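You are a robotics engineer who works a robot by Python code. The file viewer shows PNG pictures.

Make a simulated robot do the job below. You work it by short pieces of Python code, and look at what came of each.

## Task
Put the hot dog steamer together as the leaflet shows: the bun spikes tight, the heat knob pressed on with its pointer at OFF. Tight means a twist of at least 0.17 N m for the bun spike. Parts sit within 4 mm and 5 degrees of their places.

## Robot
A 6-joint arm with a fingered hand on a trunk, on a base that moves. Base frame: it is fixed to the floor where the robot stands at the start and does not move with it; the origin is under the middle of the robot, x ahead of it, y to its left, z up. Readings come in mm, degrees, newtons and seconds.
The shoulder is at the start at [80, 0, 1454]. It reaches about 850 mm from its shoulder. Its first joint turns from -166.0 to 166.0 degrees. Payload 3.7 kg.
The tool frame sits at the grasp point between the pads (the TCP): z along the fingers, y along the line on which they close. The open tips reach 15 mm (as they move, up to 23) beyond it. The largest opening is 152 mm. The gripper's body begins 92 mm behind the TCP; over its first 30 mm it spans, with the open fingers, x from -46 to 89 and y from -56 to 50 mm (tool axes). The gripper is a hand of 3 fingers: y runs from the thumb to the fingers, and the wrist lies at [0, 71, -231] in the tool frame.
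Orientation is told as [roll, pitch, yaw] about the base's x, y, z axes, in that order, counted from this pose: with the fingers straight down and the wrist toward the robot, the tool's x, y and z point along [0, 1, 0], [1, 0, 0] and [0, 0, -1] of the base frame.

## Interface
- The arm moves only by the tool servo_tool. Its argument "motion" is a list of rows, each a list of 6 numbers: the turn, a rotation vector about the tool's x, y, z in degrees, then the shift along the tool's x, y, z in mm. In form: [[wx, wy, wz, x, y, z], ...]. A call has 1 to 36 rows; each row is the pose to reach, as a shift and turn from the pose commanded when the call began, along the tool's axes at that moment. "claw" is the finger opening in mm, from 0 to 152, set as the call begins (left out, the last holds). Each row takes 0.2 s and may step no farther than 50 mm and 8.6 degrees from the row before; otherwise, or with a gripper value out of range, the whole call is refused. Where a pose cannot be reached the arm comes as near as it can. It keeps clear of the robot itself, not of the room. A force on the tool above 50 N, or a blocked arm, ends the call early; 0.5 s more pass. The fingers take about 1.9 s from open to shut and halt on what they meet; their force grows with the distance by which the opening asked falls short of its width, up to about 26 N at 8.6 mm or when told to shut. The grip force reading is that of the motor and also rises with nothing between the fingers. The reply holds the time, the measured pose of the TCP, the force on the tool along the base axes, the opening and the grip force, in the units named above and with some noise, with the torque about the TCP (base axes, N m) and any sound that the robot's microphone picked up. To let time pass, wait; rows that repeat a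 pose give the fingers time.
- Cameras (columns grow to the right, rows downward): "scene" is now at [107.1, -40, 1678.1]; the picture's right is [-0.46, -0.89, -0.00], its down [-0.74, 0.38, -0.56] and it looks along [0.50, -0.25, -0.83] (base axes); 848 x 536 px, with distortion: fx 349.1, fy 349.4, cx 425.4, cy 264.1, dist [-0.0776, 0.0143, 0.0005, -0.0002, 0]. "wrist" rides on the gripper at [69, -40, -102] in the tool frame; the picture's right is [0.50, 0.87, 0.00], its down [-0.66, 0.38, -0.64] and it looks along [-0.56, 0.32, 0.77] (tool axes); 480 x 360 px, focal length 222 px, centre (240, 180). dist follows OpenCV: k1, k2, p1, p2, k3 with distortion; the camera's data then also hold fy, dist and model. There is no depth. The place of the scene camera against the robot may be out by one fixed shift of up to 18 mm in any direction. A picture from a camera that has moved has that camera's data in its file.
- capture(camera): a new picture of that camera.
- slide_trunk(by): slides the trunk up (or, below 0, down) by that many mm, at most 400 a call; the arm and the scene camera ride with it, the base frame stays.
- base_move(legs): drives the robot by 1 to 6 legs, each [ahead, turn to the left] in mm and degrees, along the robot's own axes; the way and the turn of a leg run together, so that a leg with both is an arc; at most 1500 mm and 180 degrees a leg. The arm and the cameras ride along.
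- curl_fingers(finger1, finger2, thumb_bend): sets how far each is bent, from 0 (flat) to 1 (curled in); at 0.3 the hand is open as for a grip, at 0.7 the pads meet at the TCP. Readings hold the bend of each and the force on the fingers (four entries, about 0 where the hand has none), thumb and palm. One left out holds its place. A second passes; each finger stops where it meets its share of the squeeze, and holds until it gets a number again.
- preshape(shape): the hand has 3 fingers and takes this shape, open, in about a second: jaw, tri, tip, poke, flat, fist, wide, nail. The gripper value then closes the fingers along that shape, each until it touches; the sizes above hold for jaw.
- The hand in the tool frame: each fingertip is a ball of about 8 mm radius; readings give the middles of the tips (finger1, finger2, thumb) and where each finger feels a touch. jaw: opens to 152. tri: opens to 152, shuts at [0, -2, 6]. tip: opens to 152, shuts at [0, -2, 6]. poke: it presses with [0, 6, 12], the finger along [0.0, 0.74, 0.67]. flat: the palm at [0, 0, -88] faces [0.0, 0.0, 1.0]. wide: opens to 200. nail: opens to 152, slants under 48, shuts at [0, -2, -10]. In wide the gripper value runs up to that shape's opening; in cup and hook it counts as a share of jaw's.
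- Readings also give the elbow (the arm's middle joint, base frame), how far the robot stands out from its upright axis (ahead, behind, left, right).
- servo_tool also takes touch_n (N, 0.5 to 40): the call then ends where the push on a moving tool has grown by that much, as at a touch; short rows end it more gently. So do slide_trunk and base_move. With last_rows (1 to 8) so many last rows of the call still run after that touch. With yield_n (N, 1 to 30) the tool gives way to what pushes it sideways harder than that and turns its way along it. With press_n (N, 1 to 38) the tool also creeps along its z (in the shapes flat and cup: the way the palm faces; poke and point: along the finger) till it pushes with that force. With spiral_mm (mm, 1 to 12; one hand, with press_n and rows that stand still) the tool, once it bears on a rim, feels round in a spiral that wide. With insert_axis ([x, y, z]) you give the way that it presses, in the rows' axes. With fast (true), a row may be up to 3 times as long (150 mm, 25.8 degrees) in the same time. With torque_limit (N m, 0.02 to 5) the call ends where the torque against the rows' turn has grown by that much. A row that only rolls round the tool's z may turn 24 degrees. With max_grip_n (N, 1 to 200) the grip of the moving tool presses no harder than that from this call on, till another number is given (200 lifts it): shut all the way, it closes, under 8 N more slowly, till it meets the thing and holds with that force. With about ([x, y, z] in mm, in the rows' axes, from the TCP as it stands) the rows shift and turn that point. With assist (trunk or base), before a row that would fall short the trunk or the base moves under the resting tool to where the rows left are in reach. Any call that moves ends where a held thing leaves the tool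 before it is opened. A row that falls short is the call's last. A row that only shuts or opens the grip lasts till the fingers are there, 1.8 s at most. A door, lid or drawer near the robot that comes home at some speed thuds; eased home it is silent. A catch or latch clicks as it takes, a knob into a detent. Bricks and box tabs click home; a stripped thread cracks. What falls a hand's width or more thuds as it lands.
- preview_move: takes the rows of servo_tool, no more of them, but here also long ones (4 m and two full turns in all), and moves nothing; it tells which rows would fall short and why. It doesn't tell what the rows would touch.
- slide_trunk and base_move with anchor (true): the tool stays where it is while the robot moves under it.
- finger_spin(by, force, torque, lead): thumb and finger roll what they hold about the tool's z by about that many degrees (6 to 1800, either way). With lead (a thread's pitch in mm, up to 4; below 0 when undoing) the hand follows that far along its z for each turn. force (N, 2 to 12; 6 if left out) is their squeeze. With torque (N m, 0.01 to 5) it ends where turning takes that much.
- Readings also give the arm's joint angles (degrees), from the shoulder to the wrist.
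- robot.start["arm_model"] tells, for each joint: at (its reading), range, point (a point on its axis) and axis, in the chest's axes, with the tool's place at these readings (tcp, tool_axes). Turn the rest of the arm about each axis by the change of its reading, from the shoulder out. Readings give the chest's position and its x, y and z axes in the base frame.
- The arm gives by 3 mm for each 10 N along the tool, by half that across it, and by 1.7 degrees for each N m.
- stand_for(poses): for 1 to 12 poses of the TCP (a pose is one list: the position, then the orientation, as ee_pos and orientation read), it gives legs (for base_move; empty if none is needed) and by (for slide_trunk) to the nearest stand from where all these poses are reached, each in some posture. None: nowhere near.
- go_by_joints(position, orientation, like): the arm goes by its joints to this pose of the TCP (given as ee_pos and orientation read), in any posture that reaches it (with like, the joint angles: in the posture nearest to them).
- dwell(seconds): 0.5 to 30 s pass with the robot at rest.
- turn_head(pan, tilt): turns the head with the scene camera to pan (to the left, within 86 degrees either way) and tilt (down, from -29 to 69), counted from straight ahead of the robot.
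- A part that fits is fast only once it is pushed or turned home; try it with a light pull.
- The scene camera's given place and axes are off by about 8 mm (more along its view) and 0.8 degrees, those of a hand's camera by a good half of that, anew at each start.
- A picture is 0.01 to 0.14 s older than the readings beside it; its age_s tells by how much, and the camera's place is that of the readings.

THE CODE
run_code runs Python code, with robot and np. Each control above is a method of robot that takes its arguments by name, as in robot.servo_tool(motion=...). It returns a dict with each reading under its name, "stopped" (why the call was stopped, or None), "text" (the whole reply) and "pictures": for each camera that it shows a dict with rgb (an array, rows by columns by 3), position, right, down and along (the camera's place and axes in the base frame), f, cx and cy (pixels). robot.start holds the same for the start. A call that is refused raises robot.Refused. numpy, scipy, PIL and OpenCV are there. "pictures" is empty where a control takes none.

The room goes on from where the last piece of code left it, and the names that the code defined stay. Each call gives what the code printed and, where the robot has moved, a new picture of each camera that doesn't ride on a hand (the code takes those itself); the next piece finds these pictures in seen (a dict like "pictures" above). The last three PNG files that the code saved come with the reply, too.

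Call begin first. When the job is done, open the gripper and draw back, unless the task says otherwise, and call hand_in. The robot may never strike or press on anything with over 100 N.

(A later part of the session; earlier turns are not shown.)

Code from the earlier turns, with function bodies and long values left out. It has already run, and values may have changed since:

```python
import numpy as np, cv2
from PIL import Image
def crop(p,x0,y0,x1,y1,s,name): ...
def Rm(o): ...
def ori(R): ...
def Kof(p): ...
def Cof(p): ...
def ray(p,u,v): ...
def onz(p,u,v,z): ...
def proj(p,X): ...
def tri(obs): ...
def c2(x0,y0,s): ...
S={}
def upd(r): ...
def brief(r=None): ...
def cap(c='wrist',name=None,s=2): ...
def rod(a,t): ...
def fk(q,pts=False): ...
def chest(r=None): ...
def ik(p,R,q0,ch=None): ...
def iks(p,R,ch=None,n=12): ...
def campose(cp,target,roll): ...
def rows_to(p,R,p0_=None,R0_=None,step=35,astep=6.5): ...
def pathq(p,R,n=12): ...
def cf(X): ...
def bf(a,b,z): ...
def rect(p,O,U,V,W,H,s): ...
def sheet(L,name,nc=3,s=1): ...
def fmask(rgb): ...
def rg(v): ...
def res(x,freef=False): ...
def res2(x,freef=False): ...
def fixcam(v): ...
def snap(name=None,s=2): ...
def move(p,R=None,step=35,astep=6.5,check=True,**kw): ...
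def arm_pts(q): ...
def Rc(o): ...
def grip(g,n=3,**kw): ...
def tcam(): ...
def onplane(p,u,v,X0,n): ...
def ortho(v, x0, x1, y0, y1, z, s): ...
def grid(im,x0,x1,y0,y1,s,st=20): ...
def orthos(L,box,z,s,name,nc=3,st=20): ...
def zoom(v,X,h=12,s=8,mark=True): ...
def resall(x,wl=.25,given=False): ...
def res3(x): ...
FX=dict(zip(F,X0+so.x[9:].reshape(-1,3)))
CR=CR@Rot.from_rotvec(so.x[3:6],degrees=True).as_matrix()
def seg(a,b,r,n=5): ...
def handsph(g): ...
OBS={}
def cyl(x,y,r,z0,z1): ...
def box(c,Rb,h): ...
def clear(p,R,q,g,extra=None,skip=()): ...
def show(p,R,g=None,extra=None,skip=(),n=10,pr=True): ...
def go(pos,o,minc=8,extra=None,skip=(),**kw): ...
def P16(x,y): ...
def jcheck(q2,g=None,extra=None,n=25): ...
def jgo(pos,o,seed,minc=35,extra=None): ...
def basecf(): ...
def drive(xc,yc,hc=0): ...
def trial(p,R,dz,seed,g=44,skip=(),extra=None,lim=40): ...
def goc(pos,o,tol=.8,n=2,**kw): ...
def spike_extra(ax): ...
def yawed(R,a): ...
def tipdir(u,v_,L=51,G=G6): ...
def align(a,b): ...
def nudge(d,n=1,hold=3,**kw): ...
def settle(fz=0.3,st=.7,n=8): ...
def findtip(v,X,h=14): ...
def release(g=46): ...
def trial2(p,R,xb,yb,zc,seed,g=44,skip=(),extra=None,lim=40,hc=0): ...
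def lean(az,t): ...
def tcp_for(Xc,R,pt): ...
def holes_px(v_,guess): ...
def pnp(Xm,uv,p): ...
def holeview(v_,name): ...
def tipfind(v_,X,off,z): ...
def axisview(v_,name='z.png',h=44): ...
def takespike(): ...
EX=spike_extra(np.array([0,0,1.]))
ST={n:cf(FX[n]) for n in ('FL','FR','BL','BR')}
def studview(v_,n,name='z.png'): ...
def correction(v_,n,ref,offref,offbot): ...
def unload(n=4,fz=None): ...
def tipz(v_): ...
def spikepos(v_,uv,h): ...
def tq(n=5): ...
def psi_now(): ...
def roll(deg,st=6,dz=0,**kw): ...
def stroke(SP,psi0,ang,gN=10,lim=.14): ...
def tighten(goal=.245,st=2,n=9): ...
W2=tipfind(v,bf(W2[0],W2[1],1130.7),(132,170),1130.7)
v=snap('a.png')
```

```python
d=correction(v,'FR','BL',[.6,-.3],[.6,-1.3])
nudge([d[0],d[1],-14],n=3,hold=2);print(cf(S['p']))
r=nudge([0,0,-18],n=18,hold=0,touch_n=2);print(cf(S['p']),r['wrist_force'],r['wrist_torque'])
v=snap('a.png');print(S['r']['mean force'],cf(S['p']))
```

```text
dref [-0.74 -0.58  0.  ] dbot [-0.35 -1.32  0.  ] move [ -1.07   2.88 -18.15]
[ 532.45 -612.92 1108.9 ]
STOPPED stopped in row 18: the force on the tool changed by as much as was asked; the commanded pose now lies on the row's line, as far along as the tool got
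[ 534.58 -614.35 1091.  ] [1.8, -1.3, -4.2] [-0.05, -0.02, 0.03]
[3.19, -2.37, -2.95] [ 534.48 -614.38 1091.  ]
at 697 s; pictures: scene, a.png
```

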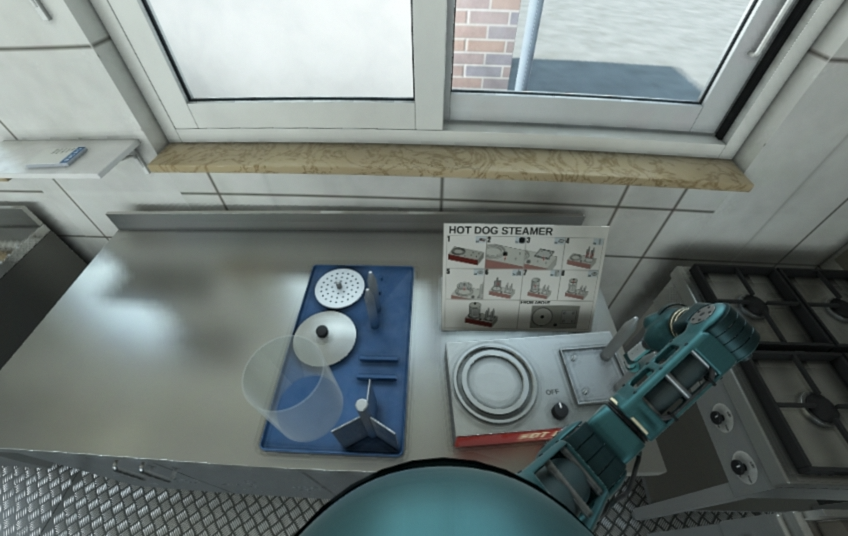

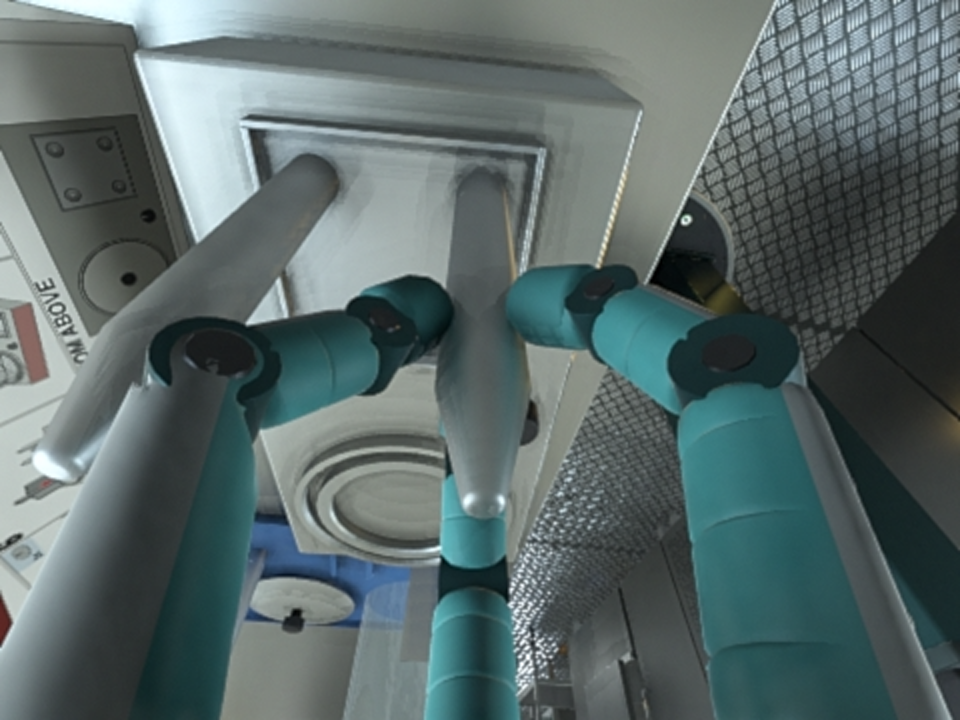

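```python
def srange(SP,g=32):
    q=np.array(S['r']['joint angles'])
    for psi in range(-230,-150,8):
        qq,e=ik(bf(*SP),Rc([0,0,psi]),q);print(psi,qq.round(),round(e),{k:v_ for k,v_ in clear(bf(*SP),Rc([0,0,psi]),qq,g).items() if v_[0]<25})
def spike_obs(x,y,top=1133):
    a,b=cyl(x,y,11.5,966,top-25),cyl(x,y,7,966,top);return lambda P:np.minimum(a(P),b(P))
OBS['BR']=spike_obs(*ST['BR'][:2])
SP=np.array([532.4,-615.2,1096]);srange(SP)
r=roll(16,4,dz=.3,torque_limit=.14);print(r['stopped'],r['wrist_torque'],r['wrist_force'])
```

```text
-230 [ 54.  35.   0.  87.   5. -82. 172.] 24 {}
-222 [ 53.  35.   0.  87.   7. -83. 171.] 0 {}
-214 [ 55.  36.   0.  86.  12. -84. 164.] 0 {}
-206 [ 56.  36.   0.  85.  18. -85. 156.] 0 {}
-198 [ 57.  37.   0.  83.  23. -87. 148.] 0 {'BR': (18, 'h38')}
-190 [ 57.  38.   0.  81.  28. -89. 141.] 0 {'BR': (11, 'h38')}
-182 [ 58.  40.   0.  79.  32. -92. 134.] 0 {'BR': (7, 'h38')}
-174 [ 59.  41.   0.  76.  35. -95. 127.] 0 {'BR': (5, 'h38')}
-166 [ 59.  43.   0.  72.  38. -98. 119.] 0 {'BR': (8, 'h38')}
-158 [  59.   45.    0.   69.   40. -102.  112.] 0 {'BR': (13, 'h38')}
None [0.0, 0.01, 0.07] [3.1, -3.0, -0.6]
at 698 s; pictures: scene
```

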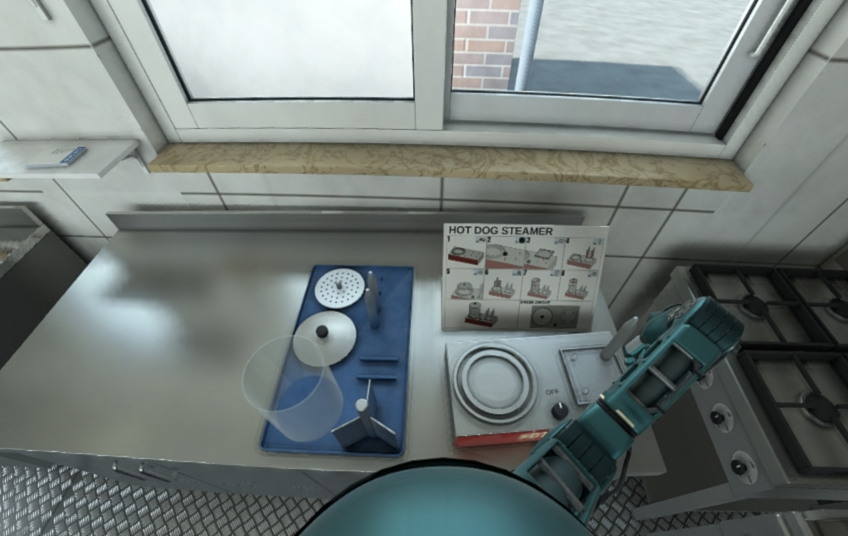

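```python
def rundown(SP,psi0,ang,nmax=20,gN=10,lim=.14):
    tot=0;log=[]
    for k in range(nmax):
        grip(31,n=2)
        move(bf(*SP),Rc([0,0,psi0]),check=False,astep=8)
        r=grip(0,n=4,max_grip_n=gN);p0_=psi_now();ff=np.array(r['finger forces'])[[0,1,4]]
        r=roll(ang,6,dz=.3,torque_limit=lim);a=(p0_-psi_now()+5)%360-5;tot+=a
        log.append((round(a),r['wrist_torque'][2],round(float(np.hypot(*r['wrist_force'][:2])),1),round(float(ff.min()))))
        if 'heard' in r['text']: print([l for l in r['text'].split('\n') if l.startswith('heard')])
        if r['stopped']: print(r['stopped'][:70]);break
    print('total',round(tot),log);return r['stopped']
st=rundown(SP,-182,37,nmax=36)
v=snap('a.png');print(psi_now(),S['r']['wrist_torque'],cf(S['p']))
```

```text
stopped in row 6: the torque grew by the amount asked; the commanded p
total 1133 [(37, 0.01, 2.1, 8), (37, 0.01, 1.2, 8), (37, 0.01, 1.7, 5), (37, 0.02, 1.7, 5), (37, 0.03, 0.4, 5), (36, -0.03, 0.7, 8), (37, 0.05, 1.1, 5), (37, 0.02, 0.4, 8), (37, 0.04, 1.3, 6), (37, 0.04, 2.2, 5), (37, 0.05, 2.0, 6), (37, 0.02, 1.6, 8), (37, 0.0, 4.0, 5), (37, 0.06, 1.5, 7), (37, 0.02, 2.2, 6), (37, 0.02, 1.3, 8), (37, 0.02, 3.1, 5), (37, 0.03, 0.9, 6), (37, 0.02, 0.2, 6), (37, 0.04, 2.4, 5), (37, 0.05, 1.4, 6), (37, 0.04, 1.3, 6), (37, 0.01, 2.1, 9), (37, 0.02, 0.9, 6), (37, 0.07, 2.7, 7), (37, 0.02, 0.9, 8), (37, 0.05, 0.5, 5), (37, 0.01, 2.6, 8), (37, 0.05, 1.8, 5), (37, 0.05, 2.8, 8), (24, 0.06, 0.9, 6)]
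153.8 [0.0, -0.01, 0.07] [ 533.31 -614.65 1093.6 ]
at 894 s; pictures: scene, a.png
```

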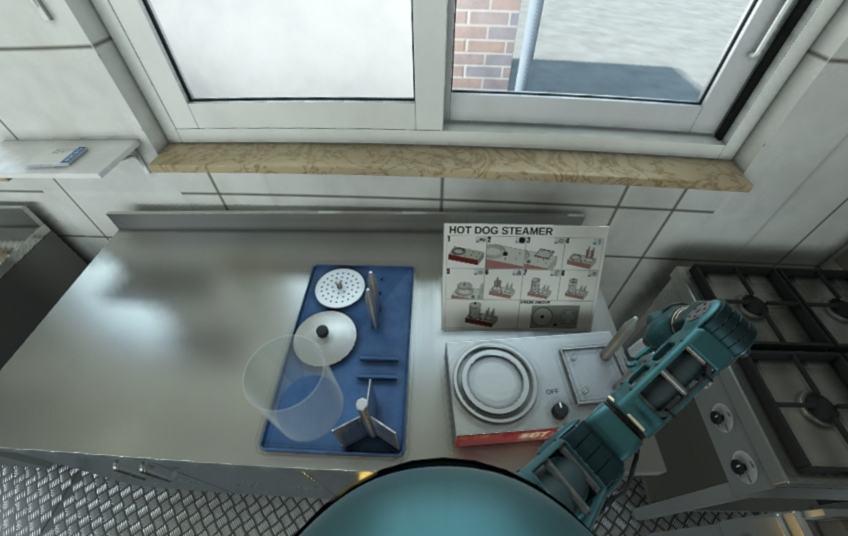

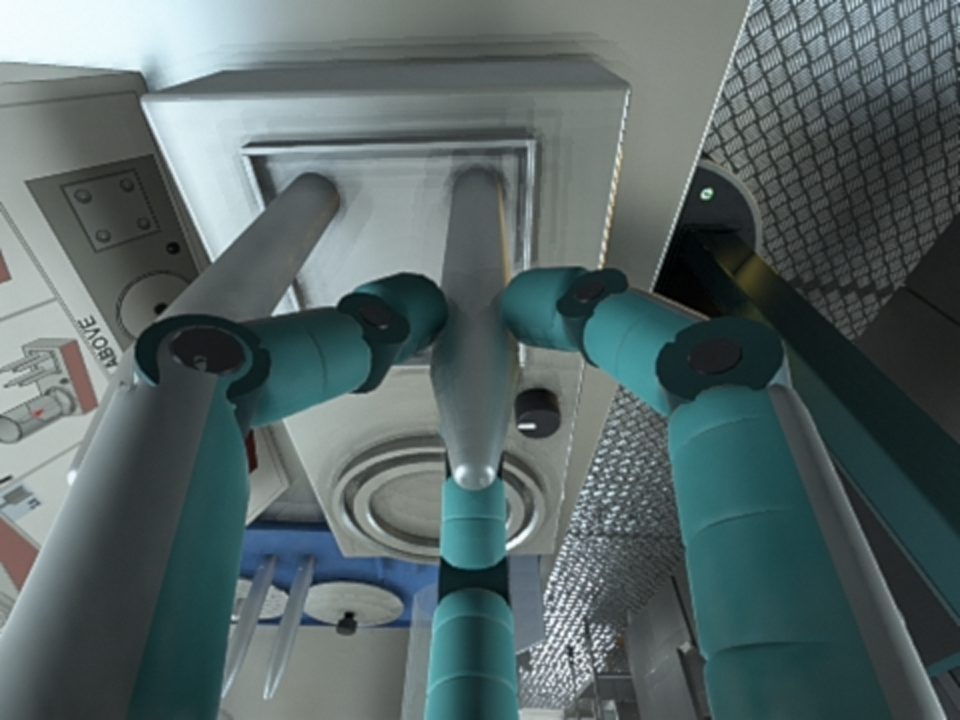

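```python
def tighten(SP,psi0,ang,goal=.24):
    for rep in range(3):
        grip(31,n=2);move(bf(*SP),Rc([0,0,psi0]),check=False,astep=8);T0,_=tq(5)
        grip(0,n=3,max_grip_n=10);r=grip(0,n=5,max_grip_n=22);done=0;log=[];T=T0
        while done<ang-1:
            st=4 if T[2]<goal-.06 else 2
            r=roll(st);done+=st;T,F_=tq(5);log.append((done,round(float(T[2]),3)))
            if 'heard' in r['text']: print(r['text'][-150:])
            if T[2]>goal:
                T2,_=tq(6);log.append(round(float(T2[2]),3))
                if T2[2]>goal-.015: print('zero',T0[2].round(3),log);return True
        print('zero',T0[2].round(3),log)
    return False
SP[2]=1093
print(tighten(SP,-184,35))
```

```text
zero -0.002 [(4, 0.152), (8, 0.156), (12, 0.184), (14, 0.204), (16, 0.184), (18, 0.224), (20, 0.222), (22, 0.252), 0.242]
True
at 940 s; pictures: scene
```

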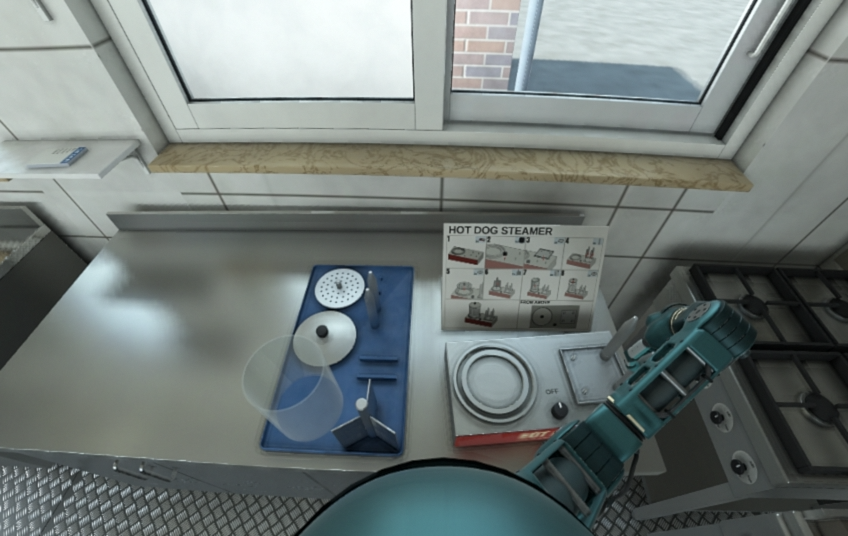

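```python
grip(0,n=2,max_grip_n=4);grip(44,n=3)
nudge([0,0,30],n=2,hold=0)
go((532,-614,1170),lean(-50,5)@Rc([0,0,-200]),step=20)
OBS['FR']=spike_obs(*ST['FR'][:2])
go((640,-330,1165),lean(-20,5)@Rc([0,0,-165]))
print(trial(bf(742.6,-34,995),Rc([0,0,-130]),0,[0,50,0,50,30,-70,140],skip=('sp0',)))
print(trial(bf(798,-35,995),Rc([0,0,-140]),-80,[0,50,0,50,30,-70,140],skip=('sp0','sp1')))
go((742.6,-34,1075),(0,0,-130))
v=snap('a.png');Image.fromarray(zoom(v,bf(742.6,-34,1040),14,10)).save('z.png');brief()
```

```text
err 0.0 q [56, 40, 0, 95, 22, -95, 154] dq 1 {'BR': (31, 'h43')}
err 0.0 q [23, 31, 0, 113, 23, -103, 156] dq 4 {'FR': (24, 'h15')}
([-11, 42, 0, 52, 26, -63, 137], 0, {'sp1': (20, 'h43')})
([-11, 55, 0, 42, 20, -62, 148], 0, {})
err 0.0 q [-11, 43, 0, 67, 24, -77, 144] dq 9 {'sp0': (23, 'h47'), 'sp1': (32, 'h47')}
{'t': 950.5, 'stopped': None, 'ee_pos': [699.0, -253.9, 1077.2], 'orientation': [-0.2, 0.1, -147.6], 'wrist_force': [0.0, 1.5, 0.0], 'wrist_torque': [-0.01, 0.0, 0.0], 'finger_gap': 45.0, 'grasp_force': 0.0, 'joint angles': [-11.1, 43.3, 0.0, 66.2, 23.9, -77.1, 144.0]}
at 951 s; pictures: scene, a.png, z.png
```

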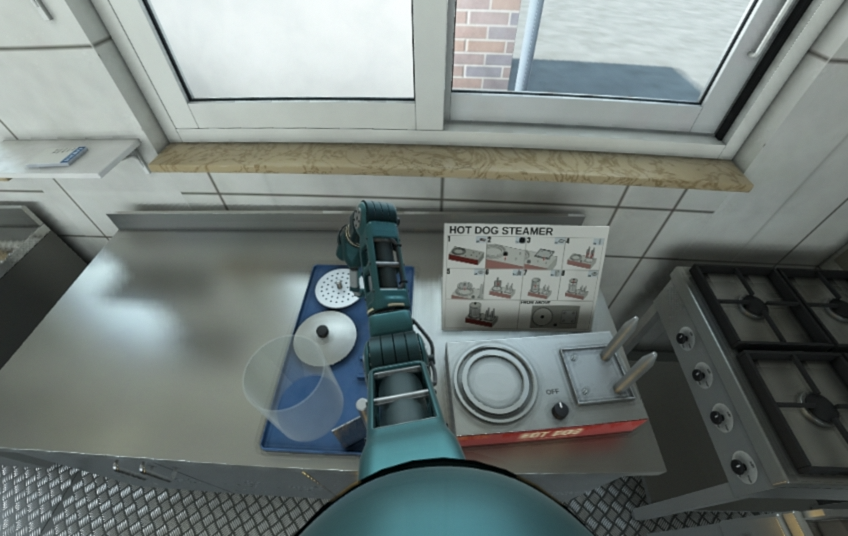

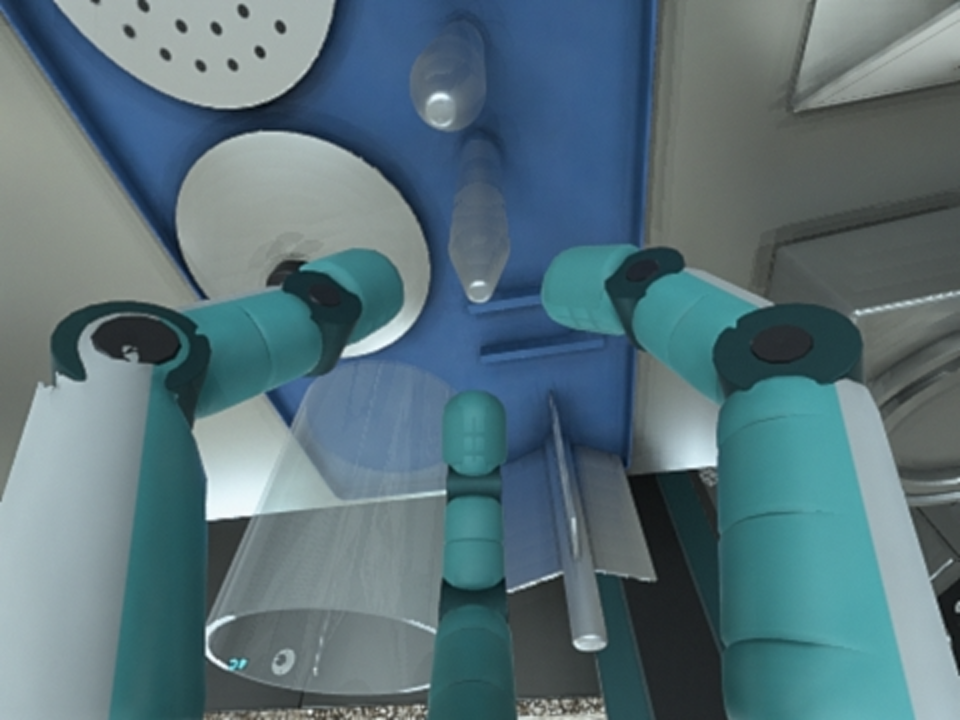

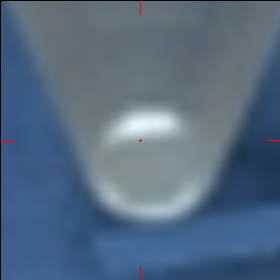

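```python
P0=tipfind(v,bf(742.6,-34,1040),(147,164),1040);print(P0,cf(S['p']))
go((P0[0],P0[1],996),(0,0,-130),skip=('sp0',),step=15)
v=snap('a.png');print(cf(S['p']));axisview(v)
```

```text
[ 740.67  -34.13 1040.  ] [ 742.94  -33.25 1077.2 ]
err 0.0 q [-11, 41, 0, 53, 26, -63, 137] dq 2 {'sp1': (21, 'h43')}
[741.3  -35.03 993.4 ]
at 953 s; pictures: scene, a.png, z.png
```

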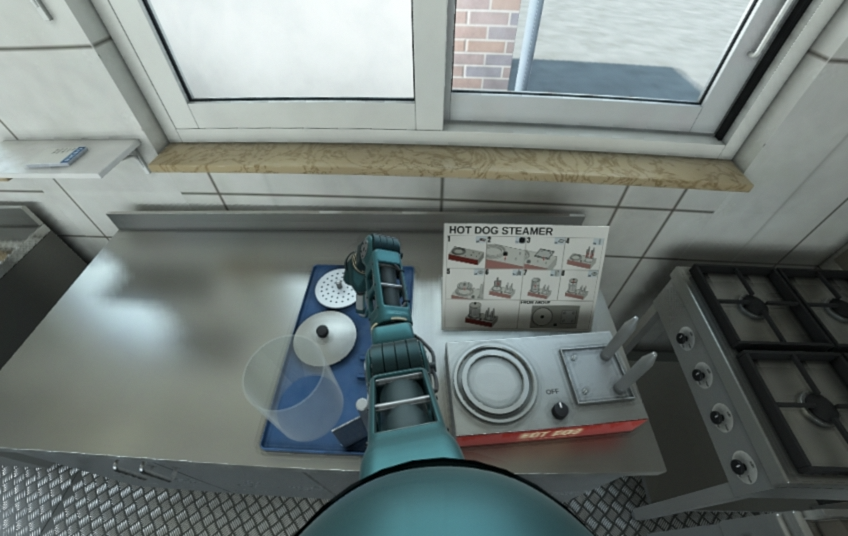

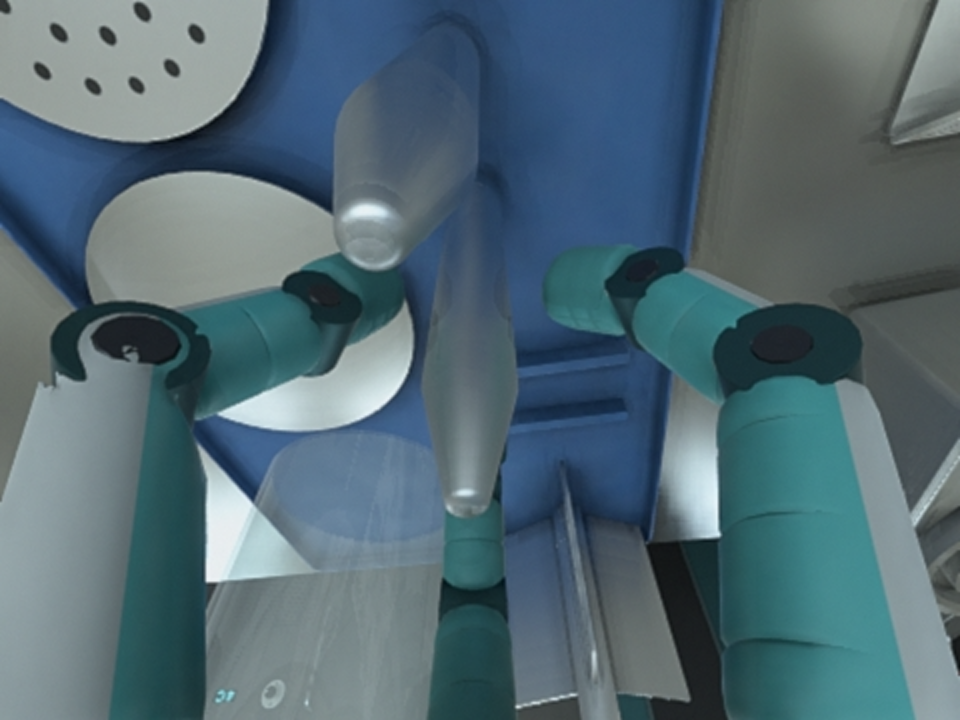

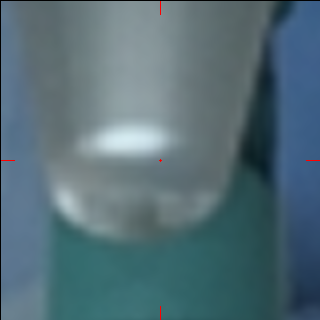

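```python
nudge(S['R']@CR[:,0]*-1.0+[0,0,.5],hold=1)
gA=takespike();del OBS['sp0']
nudge([0,0,30],n=6,hold=0)
go((735,-40,1125),(0,0,-132),extra=EX)
go((620,-300,1127),(0,0,-165),extra=EX)
go((ST['BL'][0],ST['BL'][1],1122),(0,0,-182),extra=EX)
v=snap('a.png');brief();studview(v,'BL')
sheet([zoom(v,FX['FL'],14,10),zoom(v,bf(*ST['BR'][:2],1133),14,10),zoom(v,bf(*ST['FR'][:2],1133),14,10),zoom(v,FX['O'],14,10)],'y.png',4)
```

```text
[[15.0, 9.7, 6.9], [-15.4, 8.9, 4.9], [0.1, -17.7, 6.1]] [10.9, 9.6, 0.0, 0.0, 10.5, 0.0]
err 0.0 q [-11, 44, 0, 76, 22, -86, 150] dq 2 {'sp1': (20, 'h43')}
err 0.0 q [20, 26, 0, 113, 21, -103, 158] dq 6 {}
err 0.0 q [45, 38, 0, 88, 25, -93, 147] dq 4 {'steamer': (37, 'h89'), 'BR': (38, 'h10')}
{'t': 963.3, 'stopped': None, 'ee_pos': [422.4, -682.8, 1122.9], 'orientation': [0.2, 0.2, 161.0], 'wrist_force': [0.3, 0.5, -2.0], 'wrist_torque': [-0.01, -0.01, 0.02], 'finger_gap': 21.0, 'grasp_force': 18.6, 'joint angles': [44.6, 37.9, 0.0, 87.9, 25.2, -93.1, 147.3]}
bottom [ 607.66 -525.67 1002.9 ] stud [ 605.72 -527.68  982.53]
at 963 s; pictures: scene, a.png, z.png, y.png
```

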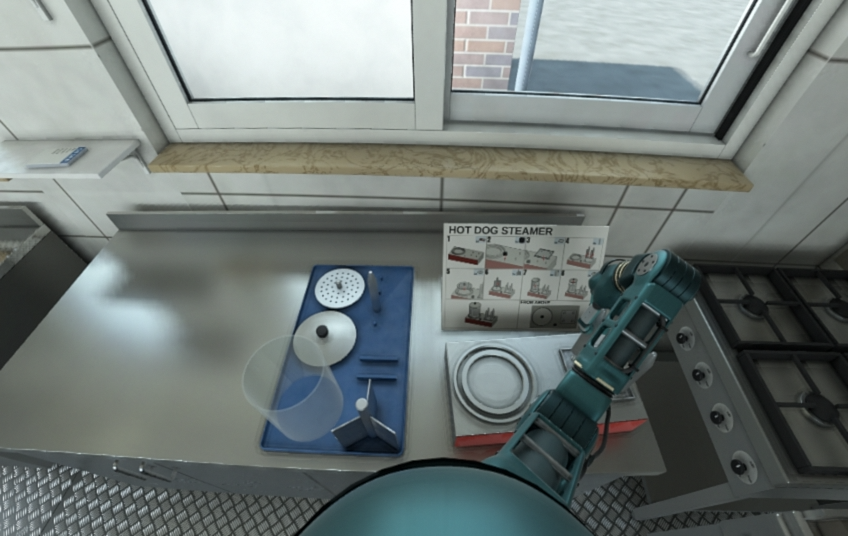

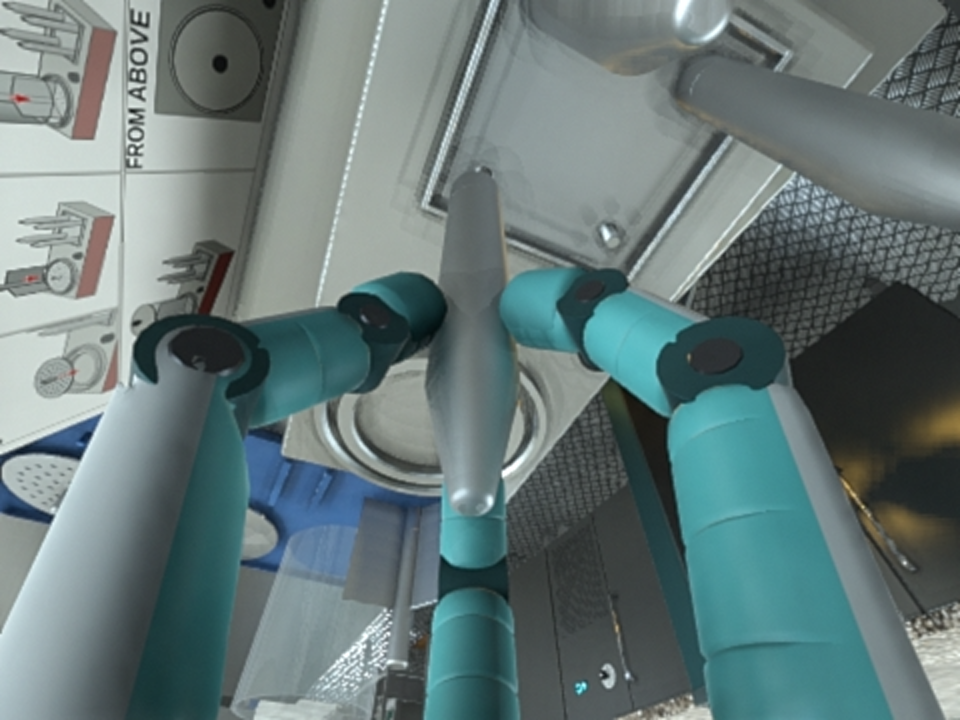

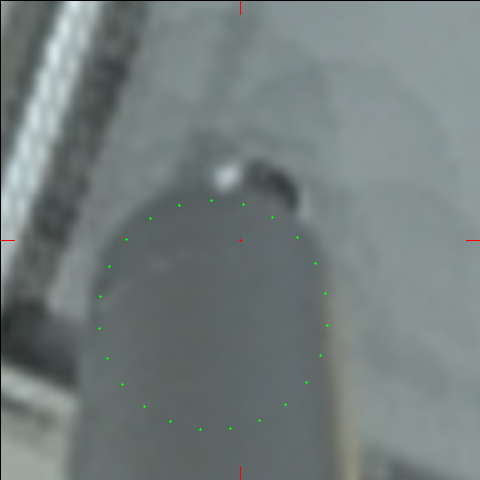

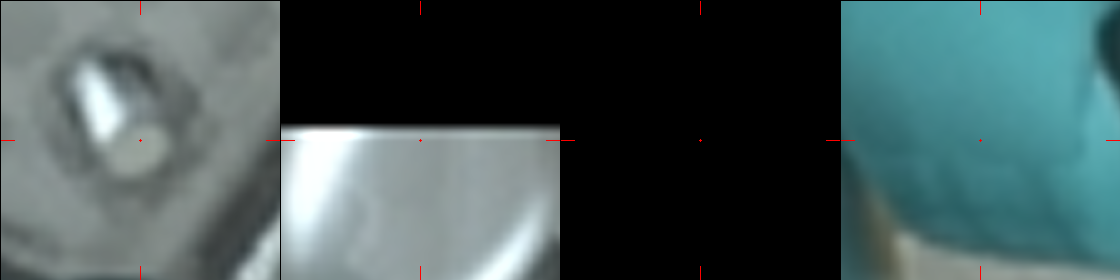

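```python
d=correction(v,'BL','FL',[-.5,.7],[-.6,-.3])
nudge([d[0],d[1],-15],n=3,hold=2);print(cf(S['p']))
r=nudge([0,0,-19],n=19,hold=0,touch_n=2);print(cf(S['p']),r['wrist_force'],r['wrist_torque'])
v=snap('a.png');print(S['r']['mean force'],cf(S['p']))
OBS['FR']=spike_obs(*ST['FR'][:2])
SP=np.array([605.3,-527.4,1095]);srange(SP)
```

```text
dref [-0.04  0.92  0.  ] dbot [0.64 0.02 0.  ] move [ -2.63  -1.11 -20.37]
[ 603.59 -526.6  1107.  ]
STOPPED stopped in row 17: the force on the tool changed by as much as was asked; the commanded pose now lies on the row's line, as far along as the tool got
[ 603.59 -526.91 1091.8 ] [-0.2, 0.2, -2.6] [0.0, 0.03, 0.02]
[-0.33, 0.43, -2.11] [ 603.59 -526.91 1091.8 ]
-230 [ 42.  33.   0.  90.   4. -83. 172.] 64 {}
-222 [ 42.  33.   0.  90.   5. -83. 172.] 38 {}
-214 [ 41.  34.   0.  90.   6. -83. 172.] 12 {}
-206 [ 42.  34.   0.  89.   9. -84. 168.] 0 {}
-198 [ 43.  34.   0.  88.  15. -85. 160.] 0 {}
-190 [ 44.  35.   0.  87.  20. -87. 153.] 0 {}
-182 [ 45.  36.   0.  85.  25. -89. 145.] 0 {}
-174 [ 46.  37.   0.  83.  30. -92. 138.] 0 {'BR': (24, 'h6')}
-166 [ 46.  39.   0.  80.  34. -95. 131.] 0 {'BR': (17, 'h6')}
-158 [ 47.  40.   0.  77.  37. -98. 124.] 0 {'BR': (10, 'h6')}
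at 969 s; pictures: scene, a.png
```

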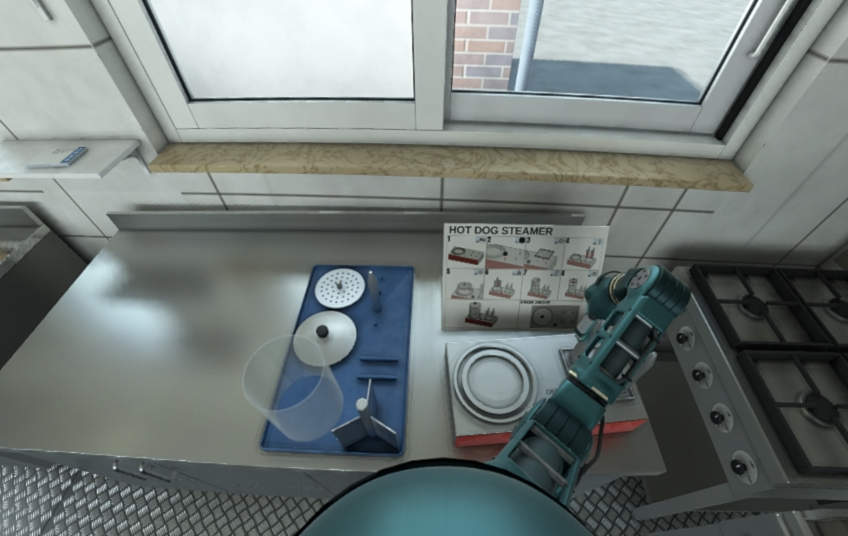

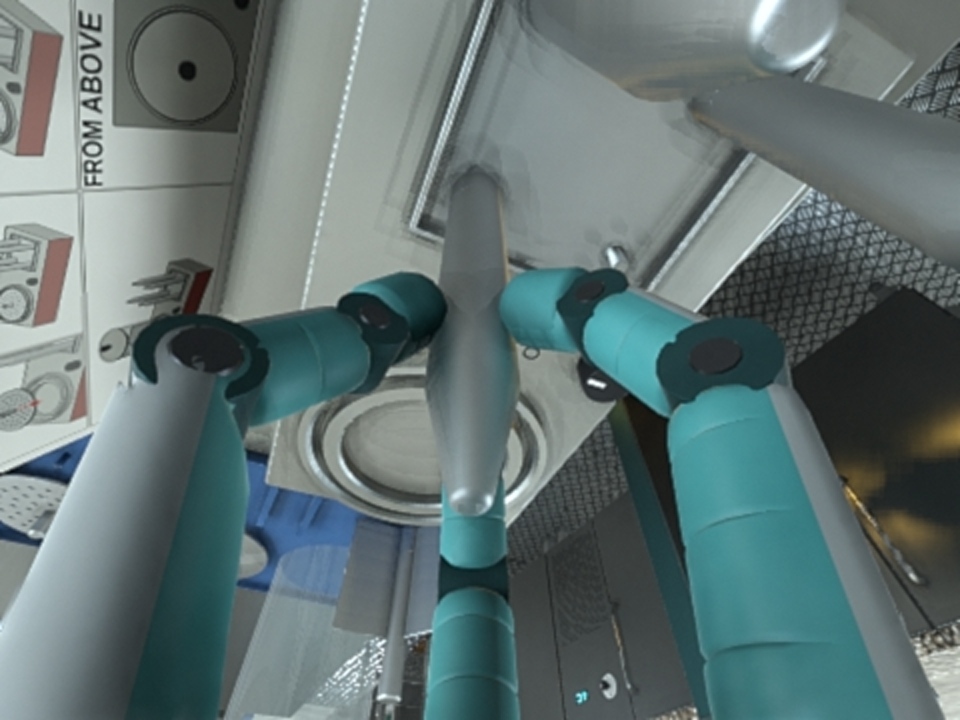

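```python
r=roll(22,4,dz=.4,torque_limit=.14);print(r['stopped'],r['wrist_torque'],r['wrist_force'])
SP=np.array([604.8,-527.3,1094])
st=rundown(SP,-158,48,nmax=28)
v=snap('a.png');print(psi_now(),S['r']['wrist_torque'],cf(S['p']))
```

```text
None [0.03, -0.01, 0.03] [0.2, -0.5, -0.2]
stopped in row 5: the torque grew by the amount asked; the commanded p
total 1130 [(48, 0.03, 0.9, 5), (48, 0.03, 2.5, 6), (48, 0.01, 4.3, 6), (48, 0.03, 1.9, 5), (48, 0.03, 0.3, 7), (48, 0.02, 0.3, 8), (48, 0.01, 3.6, 6), (48, 0.04, 1.3, 6), (48, 0.02, 2.8, 7), (48, 0.0, 2.4, 6), (48, 0.04, 1.0, 6), (48, -0.04, 0.3, 6), (48, 0.0, 1.6, 6), (48, 0.01, 2.4, 8), (48, 0.04, 1.9, 5), (48, 0.04, 2.4, 8), (48, 0.02, 1.5, 5), (48, 0.03, 1.0, 5), (48, 0.05, 1.7, 7), (48, 0.02, 3.4, 6), (48, 0.01, 1.4, 5), (48, 0.0, 2.3, 8), (48, 0.06, 1.5, 5), (24, 0.07, 0.6, 4)]
177.8 [-0.02, 0.0, 0.03] [ 605.9  -526.61 1093.7 ]
at 1135 s; pictures: scene, a.png
```

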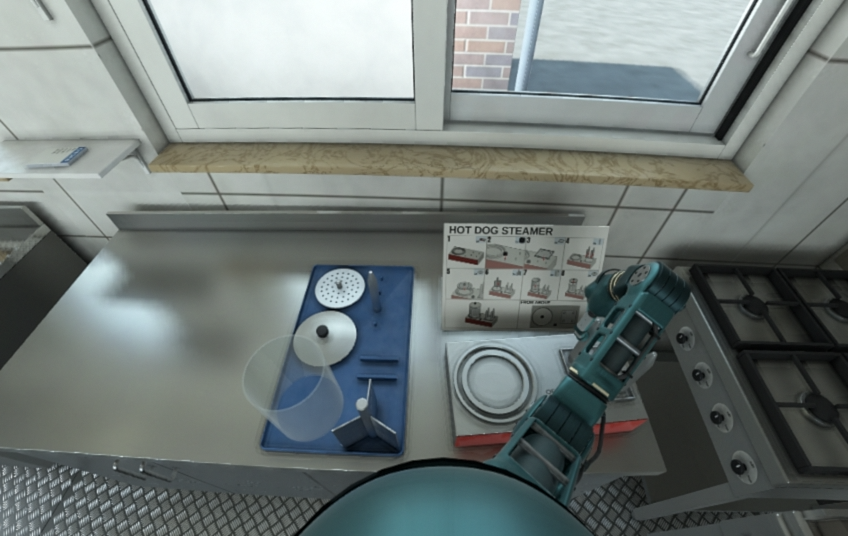

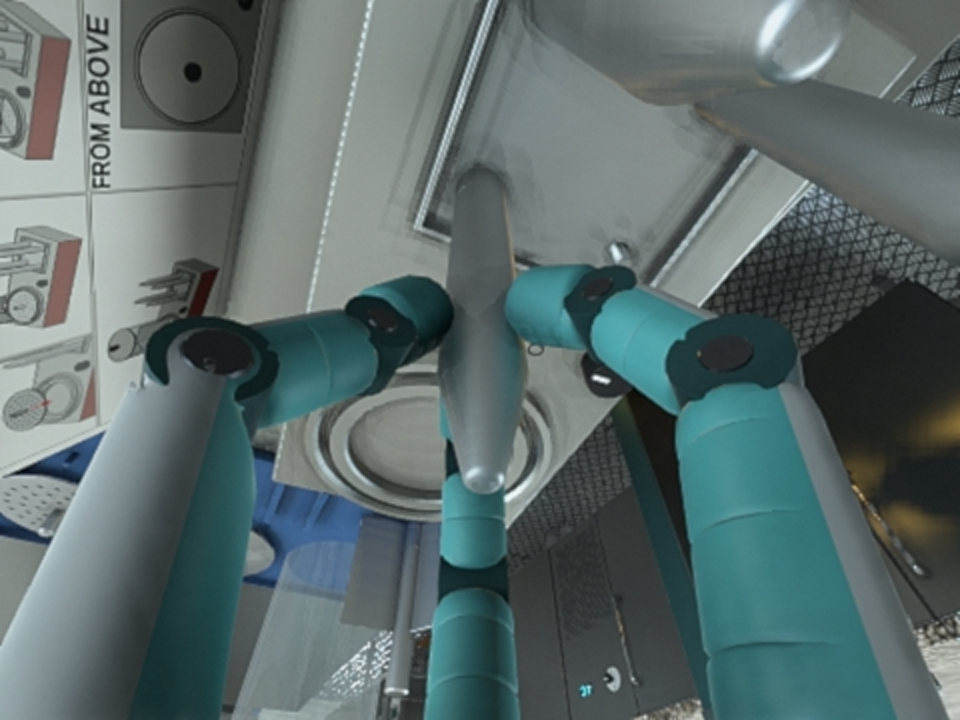

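```python
SP=np.array([604.5,-527.3,1092])
ok=tighten(SP,-165,40);print(ok)
assert ok
grip(0,n=2,max_grip_n=4);grip(44,n=3)
nudge([0,0,30],n=2,hold=0)
go((604,-526,1170),lean(-40,5)@Rc([0,0,-188]),step=20)
OBS['BL']=spike_obs(*ST['BL'][:2])
go((660,-300,1165),lean(-20,5)@Rc([0,0,-165]))
go((797.5,-35,1076),(0,0,-142))
v=snap('a.png');Image.fromarray(zoom(v,bf(797.5,-35,1040),14,10)).save('z.png');brief()
```

```text
zero 0.004 [(4, 0.144), (8, 0.172), (12, 0.172), (16, 0.212), (18, 0.234), (20, 0.22), (22, 0.238), (24, 0.246), 0.243]
True
err 0.0 q [44, 38, 0, 98, 22, -96, 154] dq 1 {}
err 0.0 q [18, 31, 0, 111, 20, -101, 159] dq 3 {'BL': (22, 'h15')}
err 0.0 q [-11, 54, 0, 44, 18, -62, 151] dq 14 {'sp1': (24, 'h47')}
{'t': 1189.3, 'stopped': None, 'ee_pos': [750.4, -271.6, 1077.3], 'orientation': [-0.3, 0.3, -159.1], 'wrist_force': [0.1, -0.3, 0.3], 'wrist_torque': [0.0, -0.02, 0.0], 'finger_gap': 43.7, 'grasp_force': 0.0, 'joint angles': [-11.1, 54.1, 0.0, 44.5, 18.7, -62.5, 150.9]}
at 1189 s; pictures: scene, a.png, z.png
```

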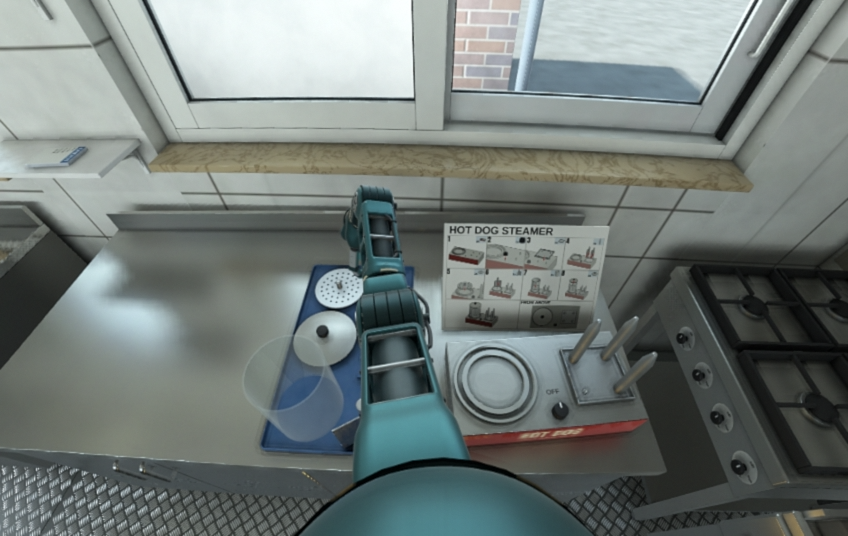

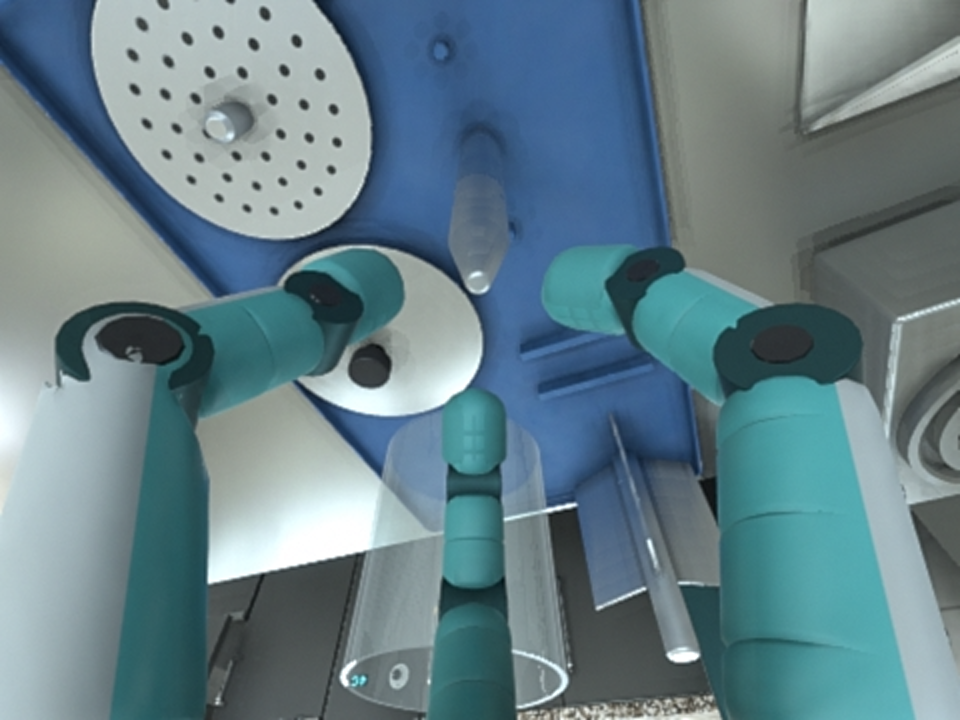

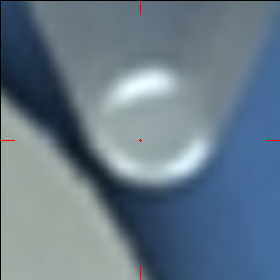

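```python
pv=[v]
P1=tipfind(v,bf(797.5,-35,1040),(150,128),1040);print(P1,cf(S['p']))
d=bf(*P1)-S['p'];d[2]=0;nudge(d,hold=1)
r=upd(robot.slide_trunk(by=-81,touch_n=2));print(r['stopped'])
v=snap('a.png');print(cf(S['p']));axisview(v);pv.append(v)
```

```text
[ 798.11  -35.97 1040.  ] [ 797.28  -34.77 1077.3 ]
None
[798.59 -35.62 997.9 ]
at 1196 s; pictures: scene, a.png, z.png
```

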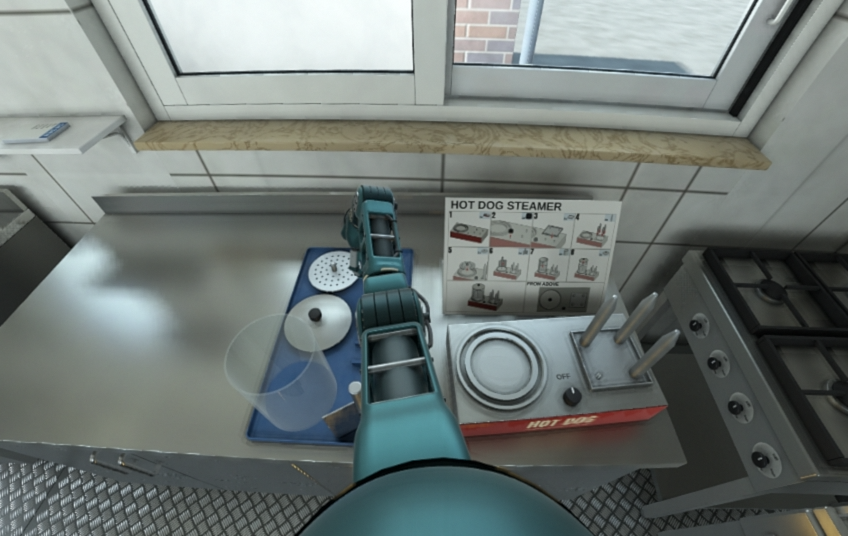

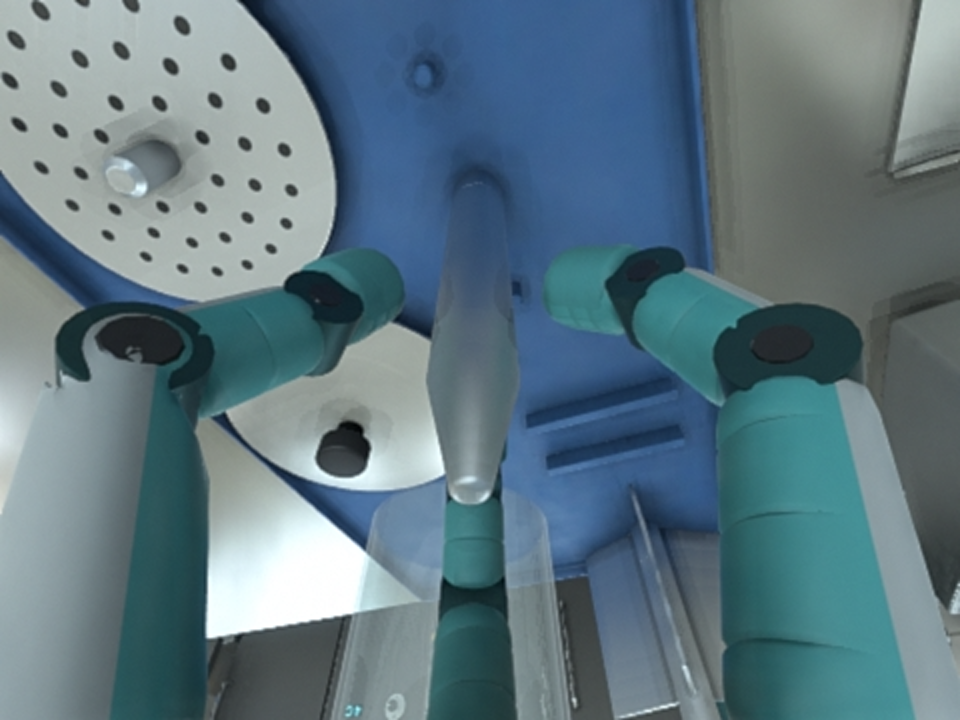

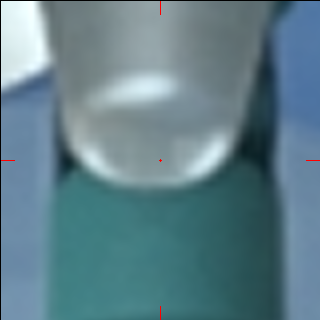

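```python
nudge(S['R']@CR[:,0]*-.4+[0,0,-2.5],hold=1)
gA=takespike();del OBS['sp1']
r=upd(robot.slide_trunk(by=81));print(r['trunk travel left (down, up)'])
go((760,-70,1125),(0,0,-144),extra=EX)
go((580,-300,1127),(0,0,-172),extra=EX)
go((530,-440,1127),(0,0,-192),extra=EX)
go((ST['FL'][0],ST['FL'][1],1122),(0,0,-198),extra=EX)
v=snap('a.png');brief();studview(v,'FL')
sheet([zoom(v,bf(480.5,-469.7,986),20,7),zoom(v,FX['O'],20,7)],'y.png',2)
```

```text
[[16.2, 8.9, 4.6], [-16.6, 9.2, 4.4], [-0.4, -16.2, 5.5]] [11.4, 11.0, 0.0, 0.0, 11.5, 0.0]
[-836.0, 4.0]
err 0.0 q [-8, 46, 0, 72, 17, -81, 157] dq 4 {}
err 0.0 q [20, 20, 0, 123, 18, -106, 164] dq 8 {}
err 0.0 q [41, 22, 0, 120, 18, -105, 163] dq 2 {}
err 0.0 q [51, 29, 0, 105, 20, -98, 158] dq 2 {'steamer': (37, 'h89'), 'knob': (32, 'h89'), 'BL': (24, 'h41')}
{'t': 1207.4, 'stopped': None, 'ee_pos': [342.0, -667.3, 1123.5], 'orientation': [0.2, 0.0, 145.0], 'wrist_force': [-0.3, 0.7, -2.3], 'wrist_torque': [0.0, -0.01, -0.03], 'finger_gap': 19.4, 'grasp_force': 17.6, 'joint angles': [51.0, 29.4, 0.0, 105.0, 20.1, -98.3, 157.3]}
bottom [ 525.77 -534.89 1003.5 ] stud [ 525.01 -535.55  983.62]
at 1207 s; pictures: scene, a.png, z.png, y.png
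```

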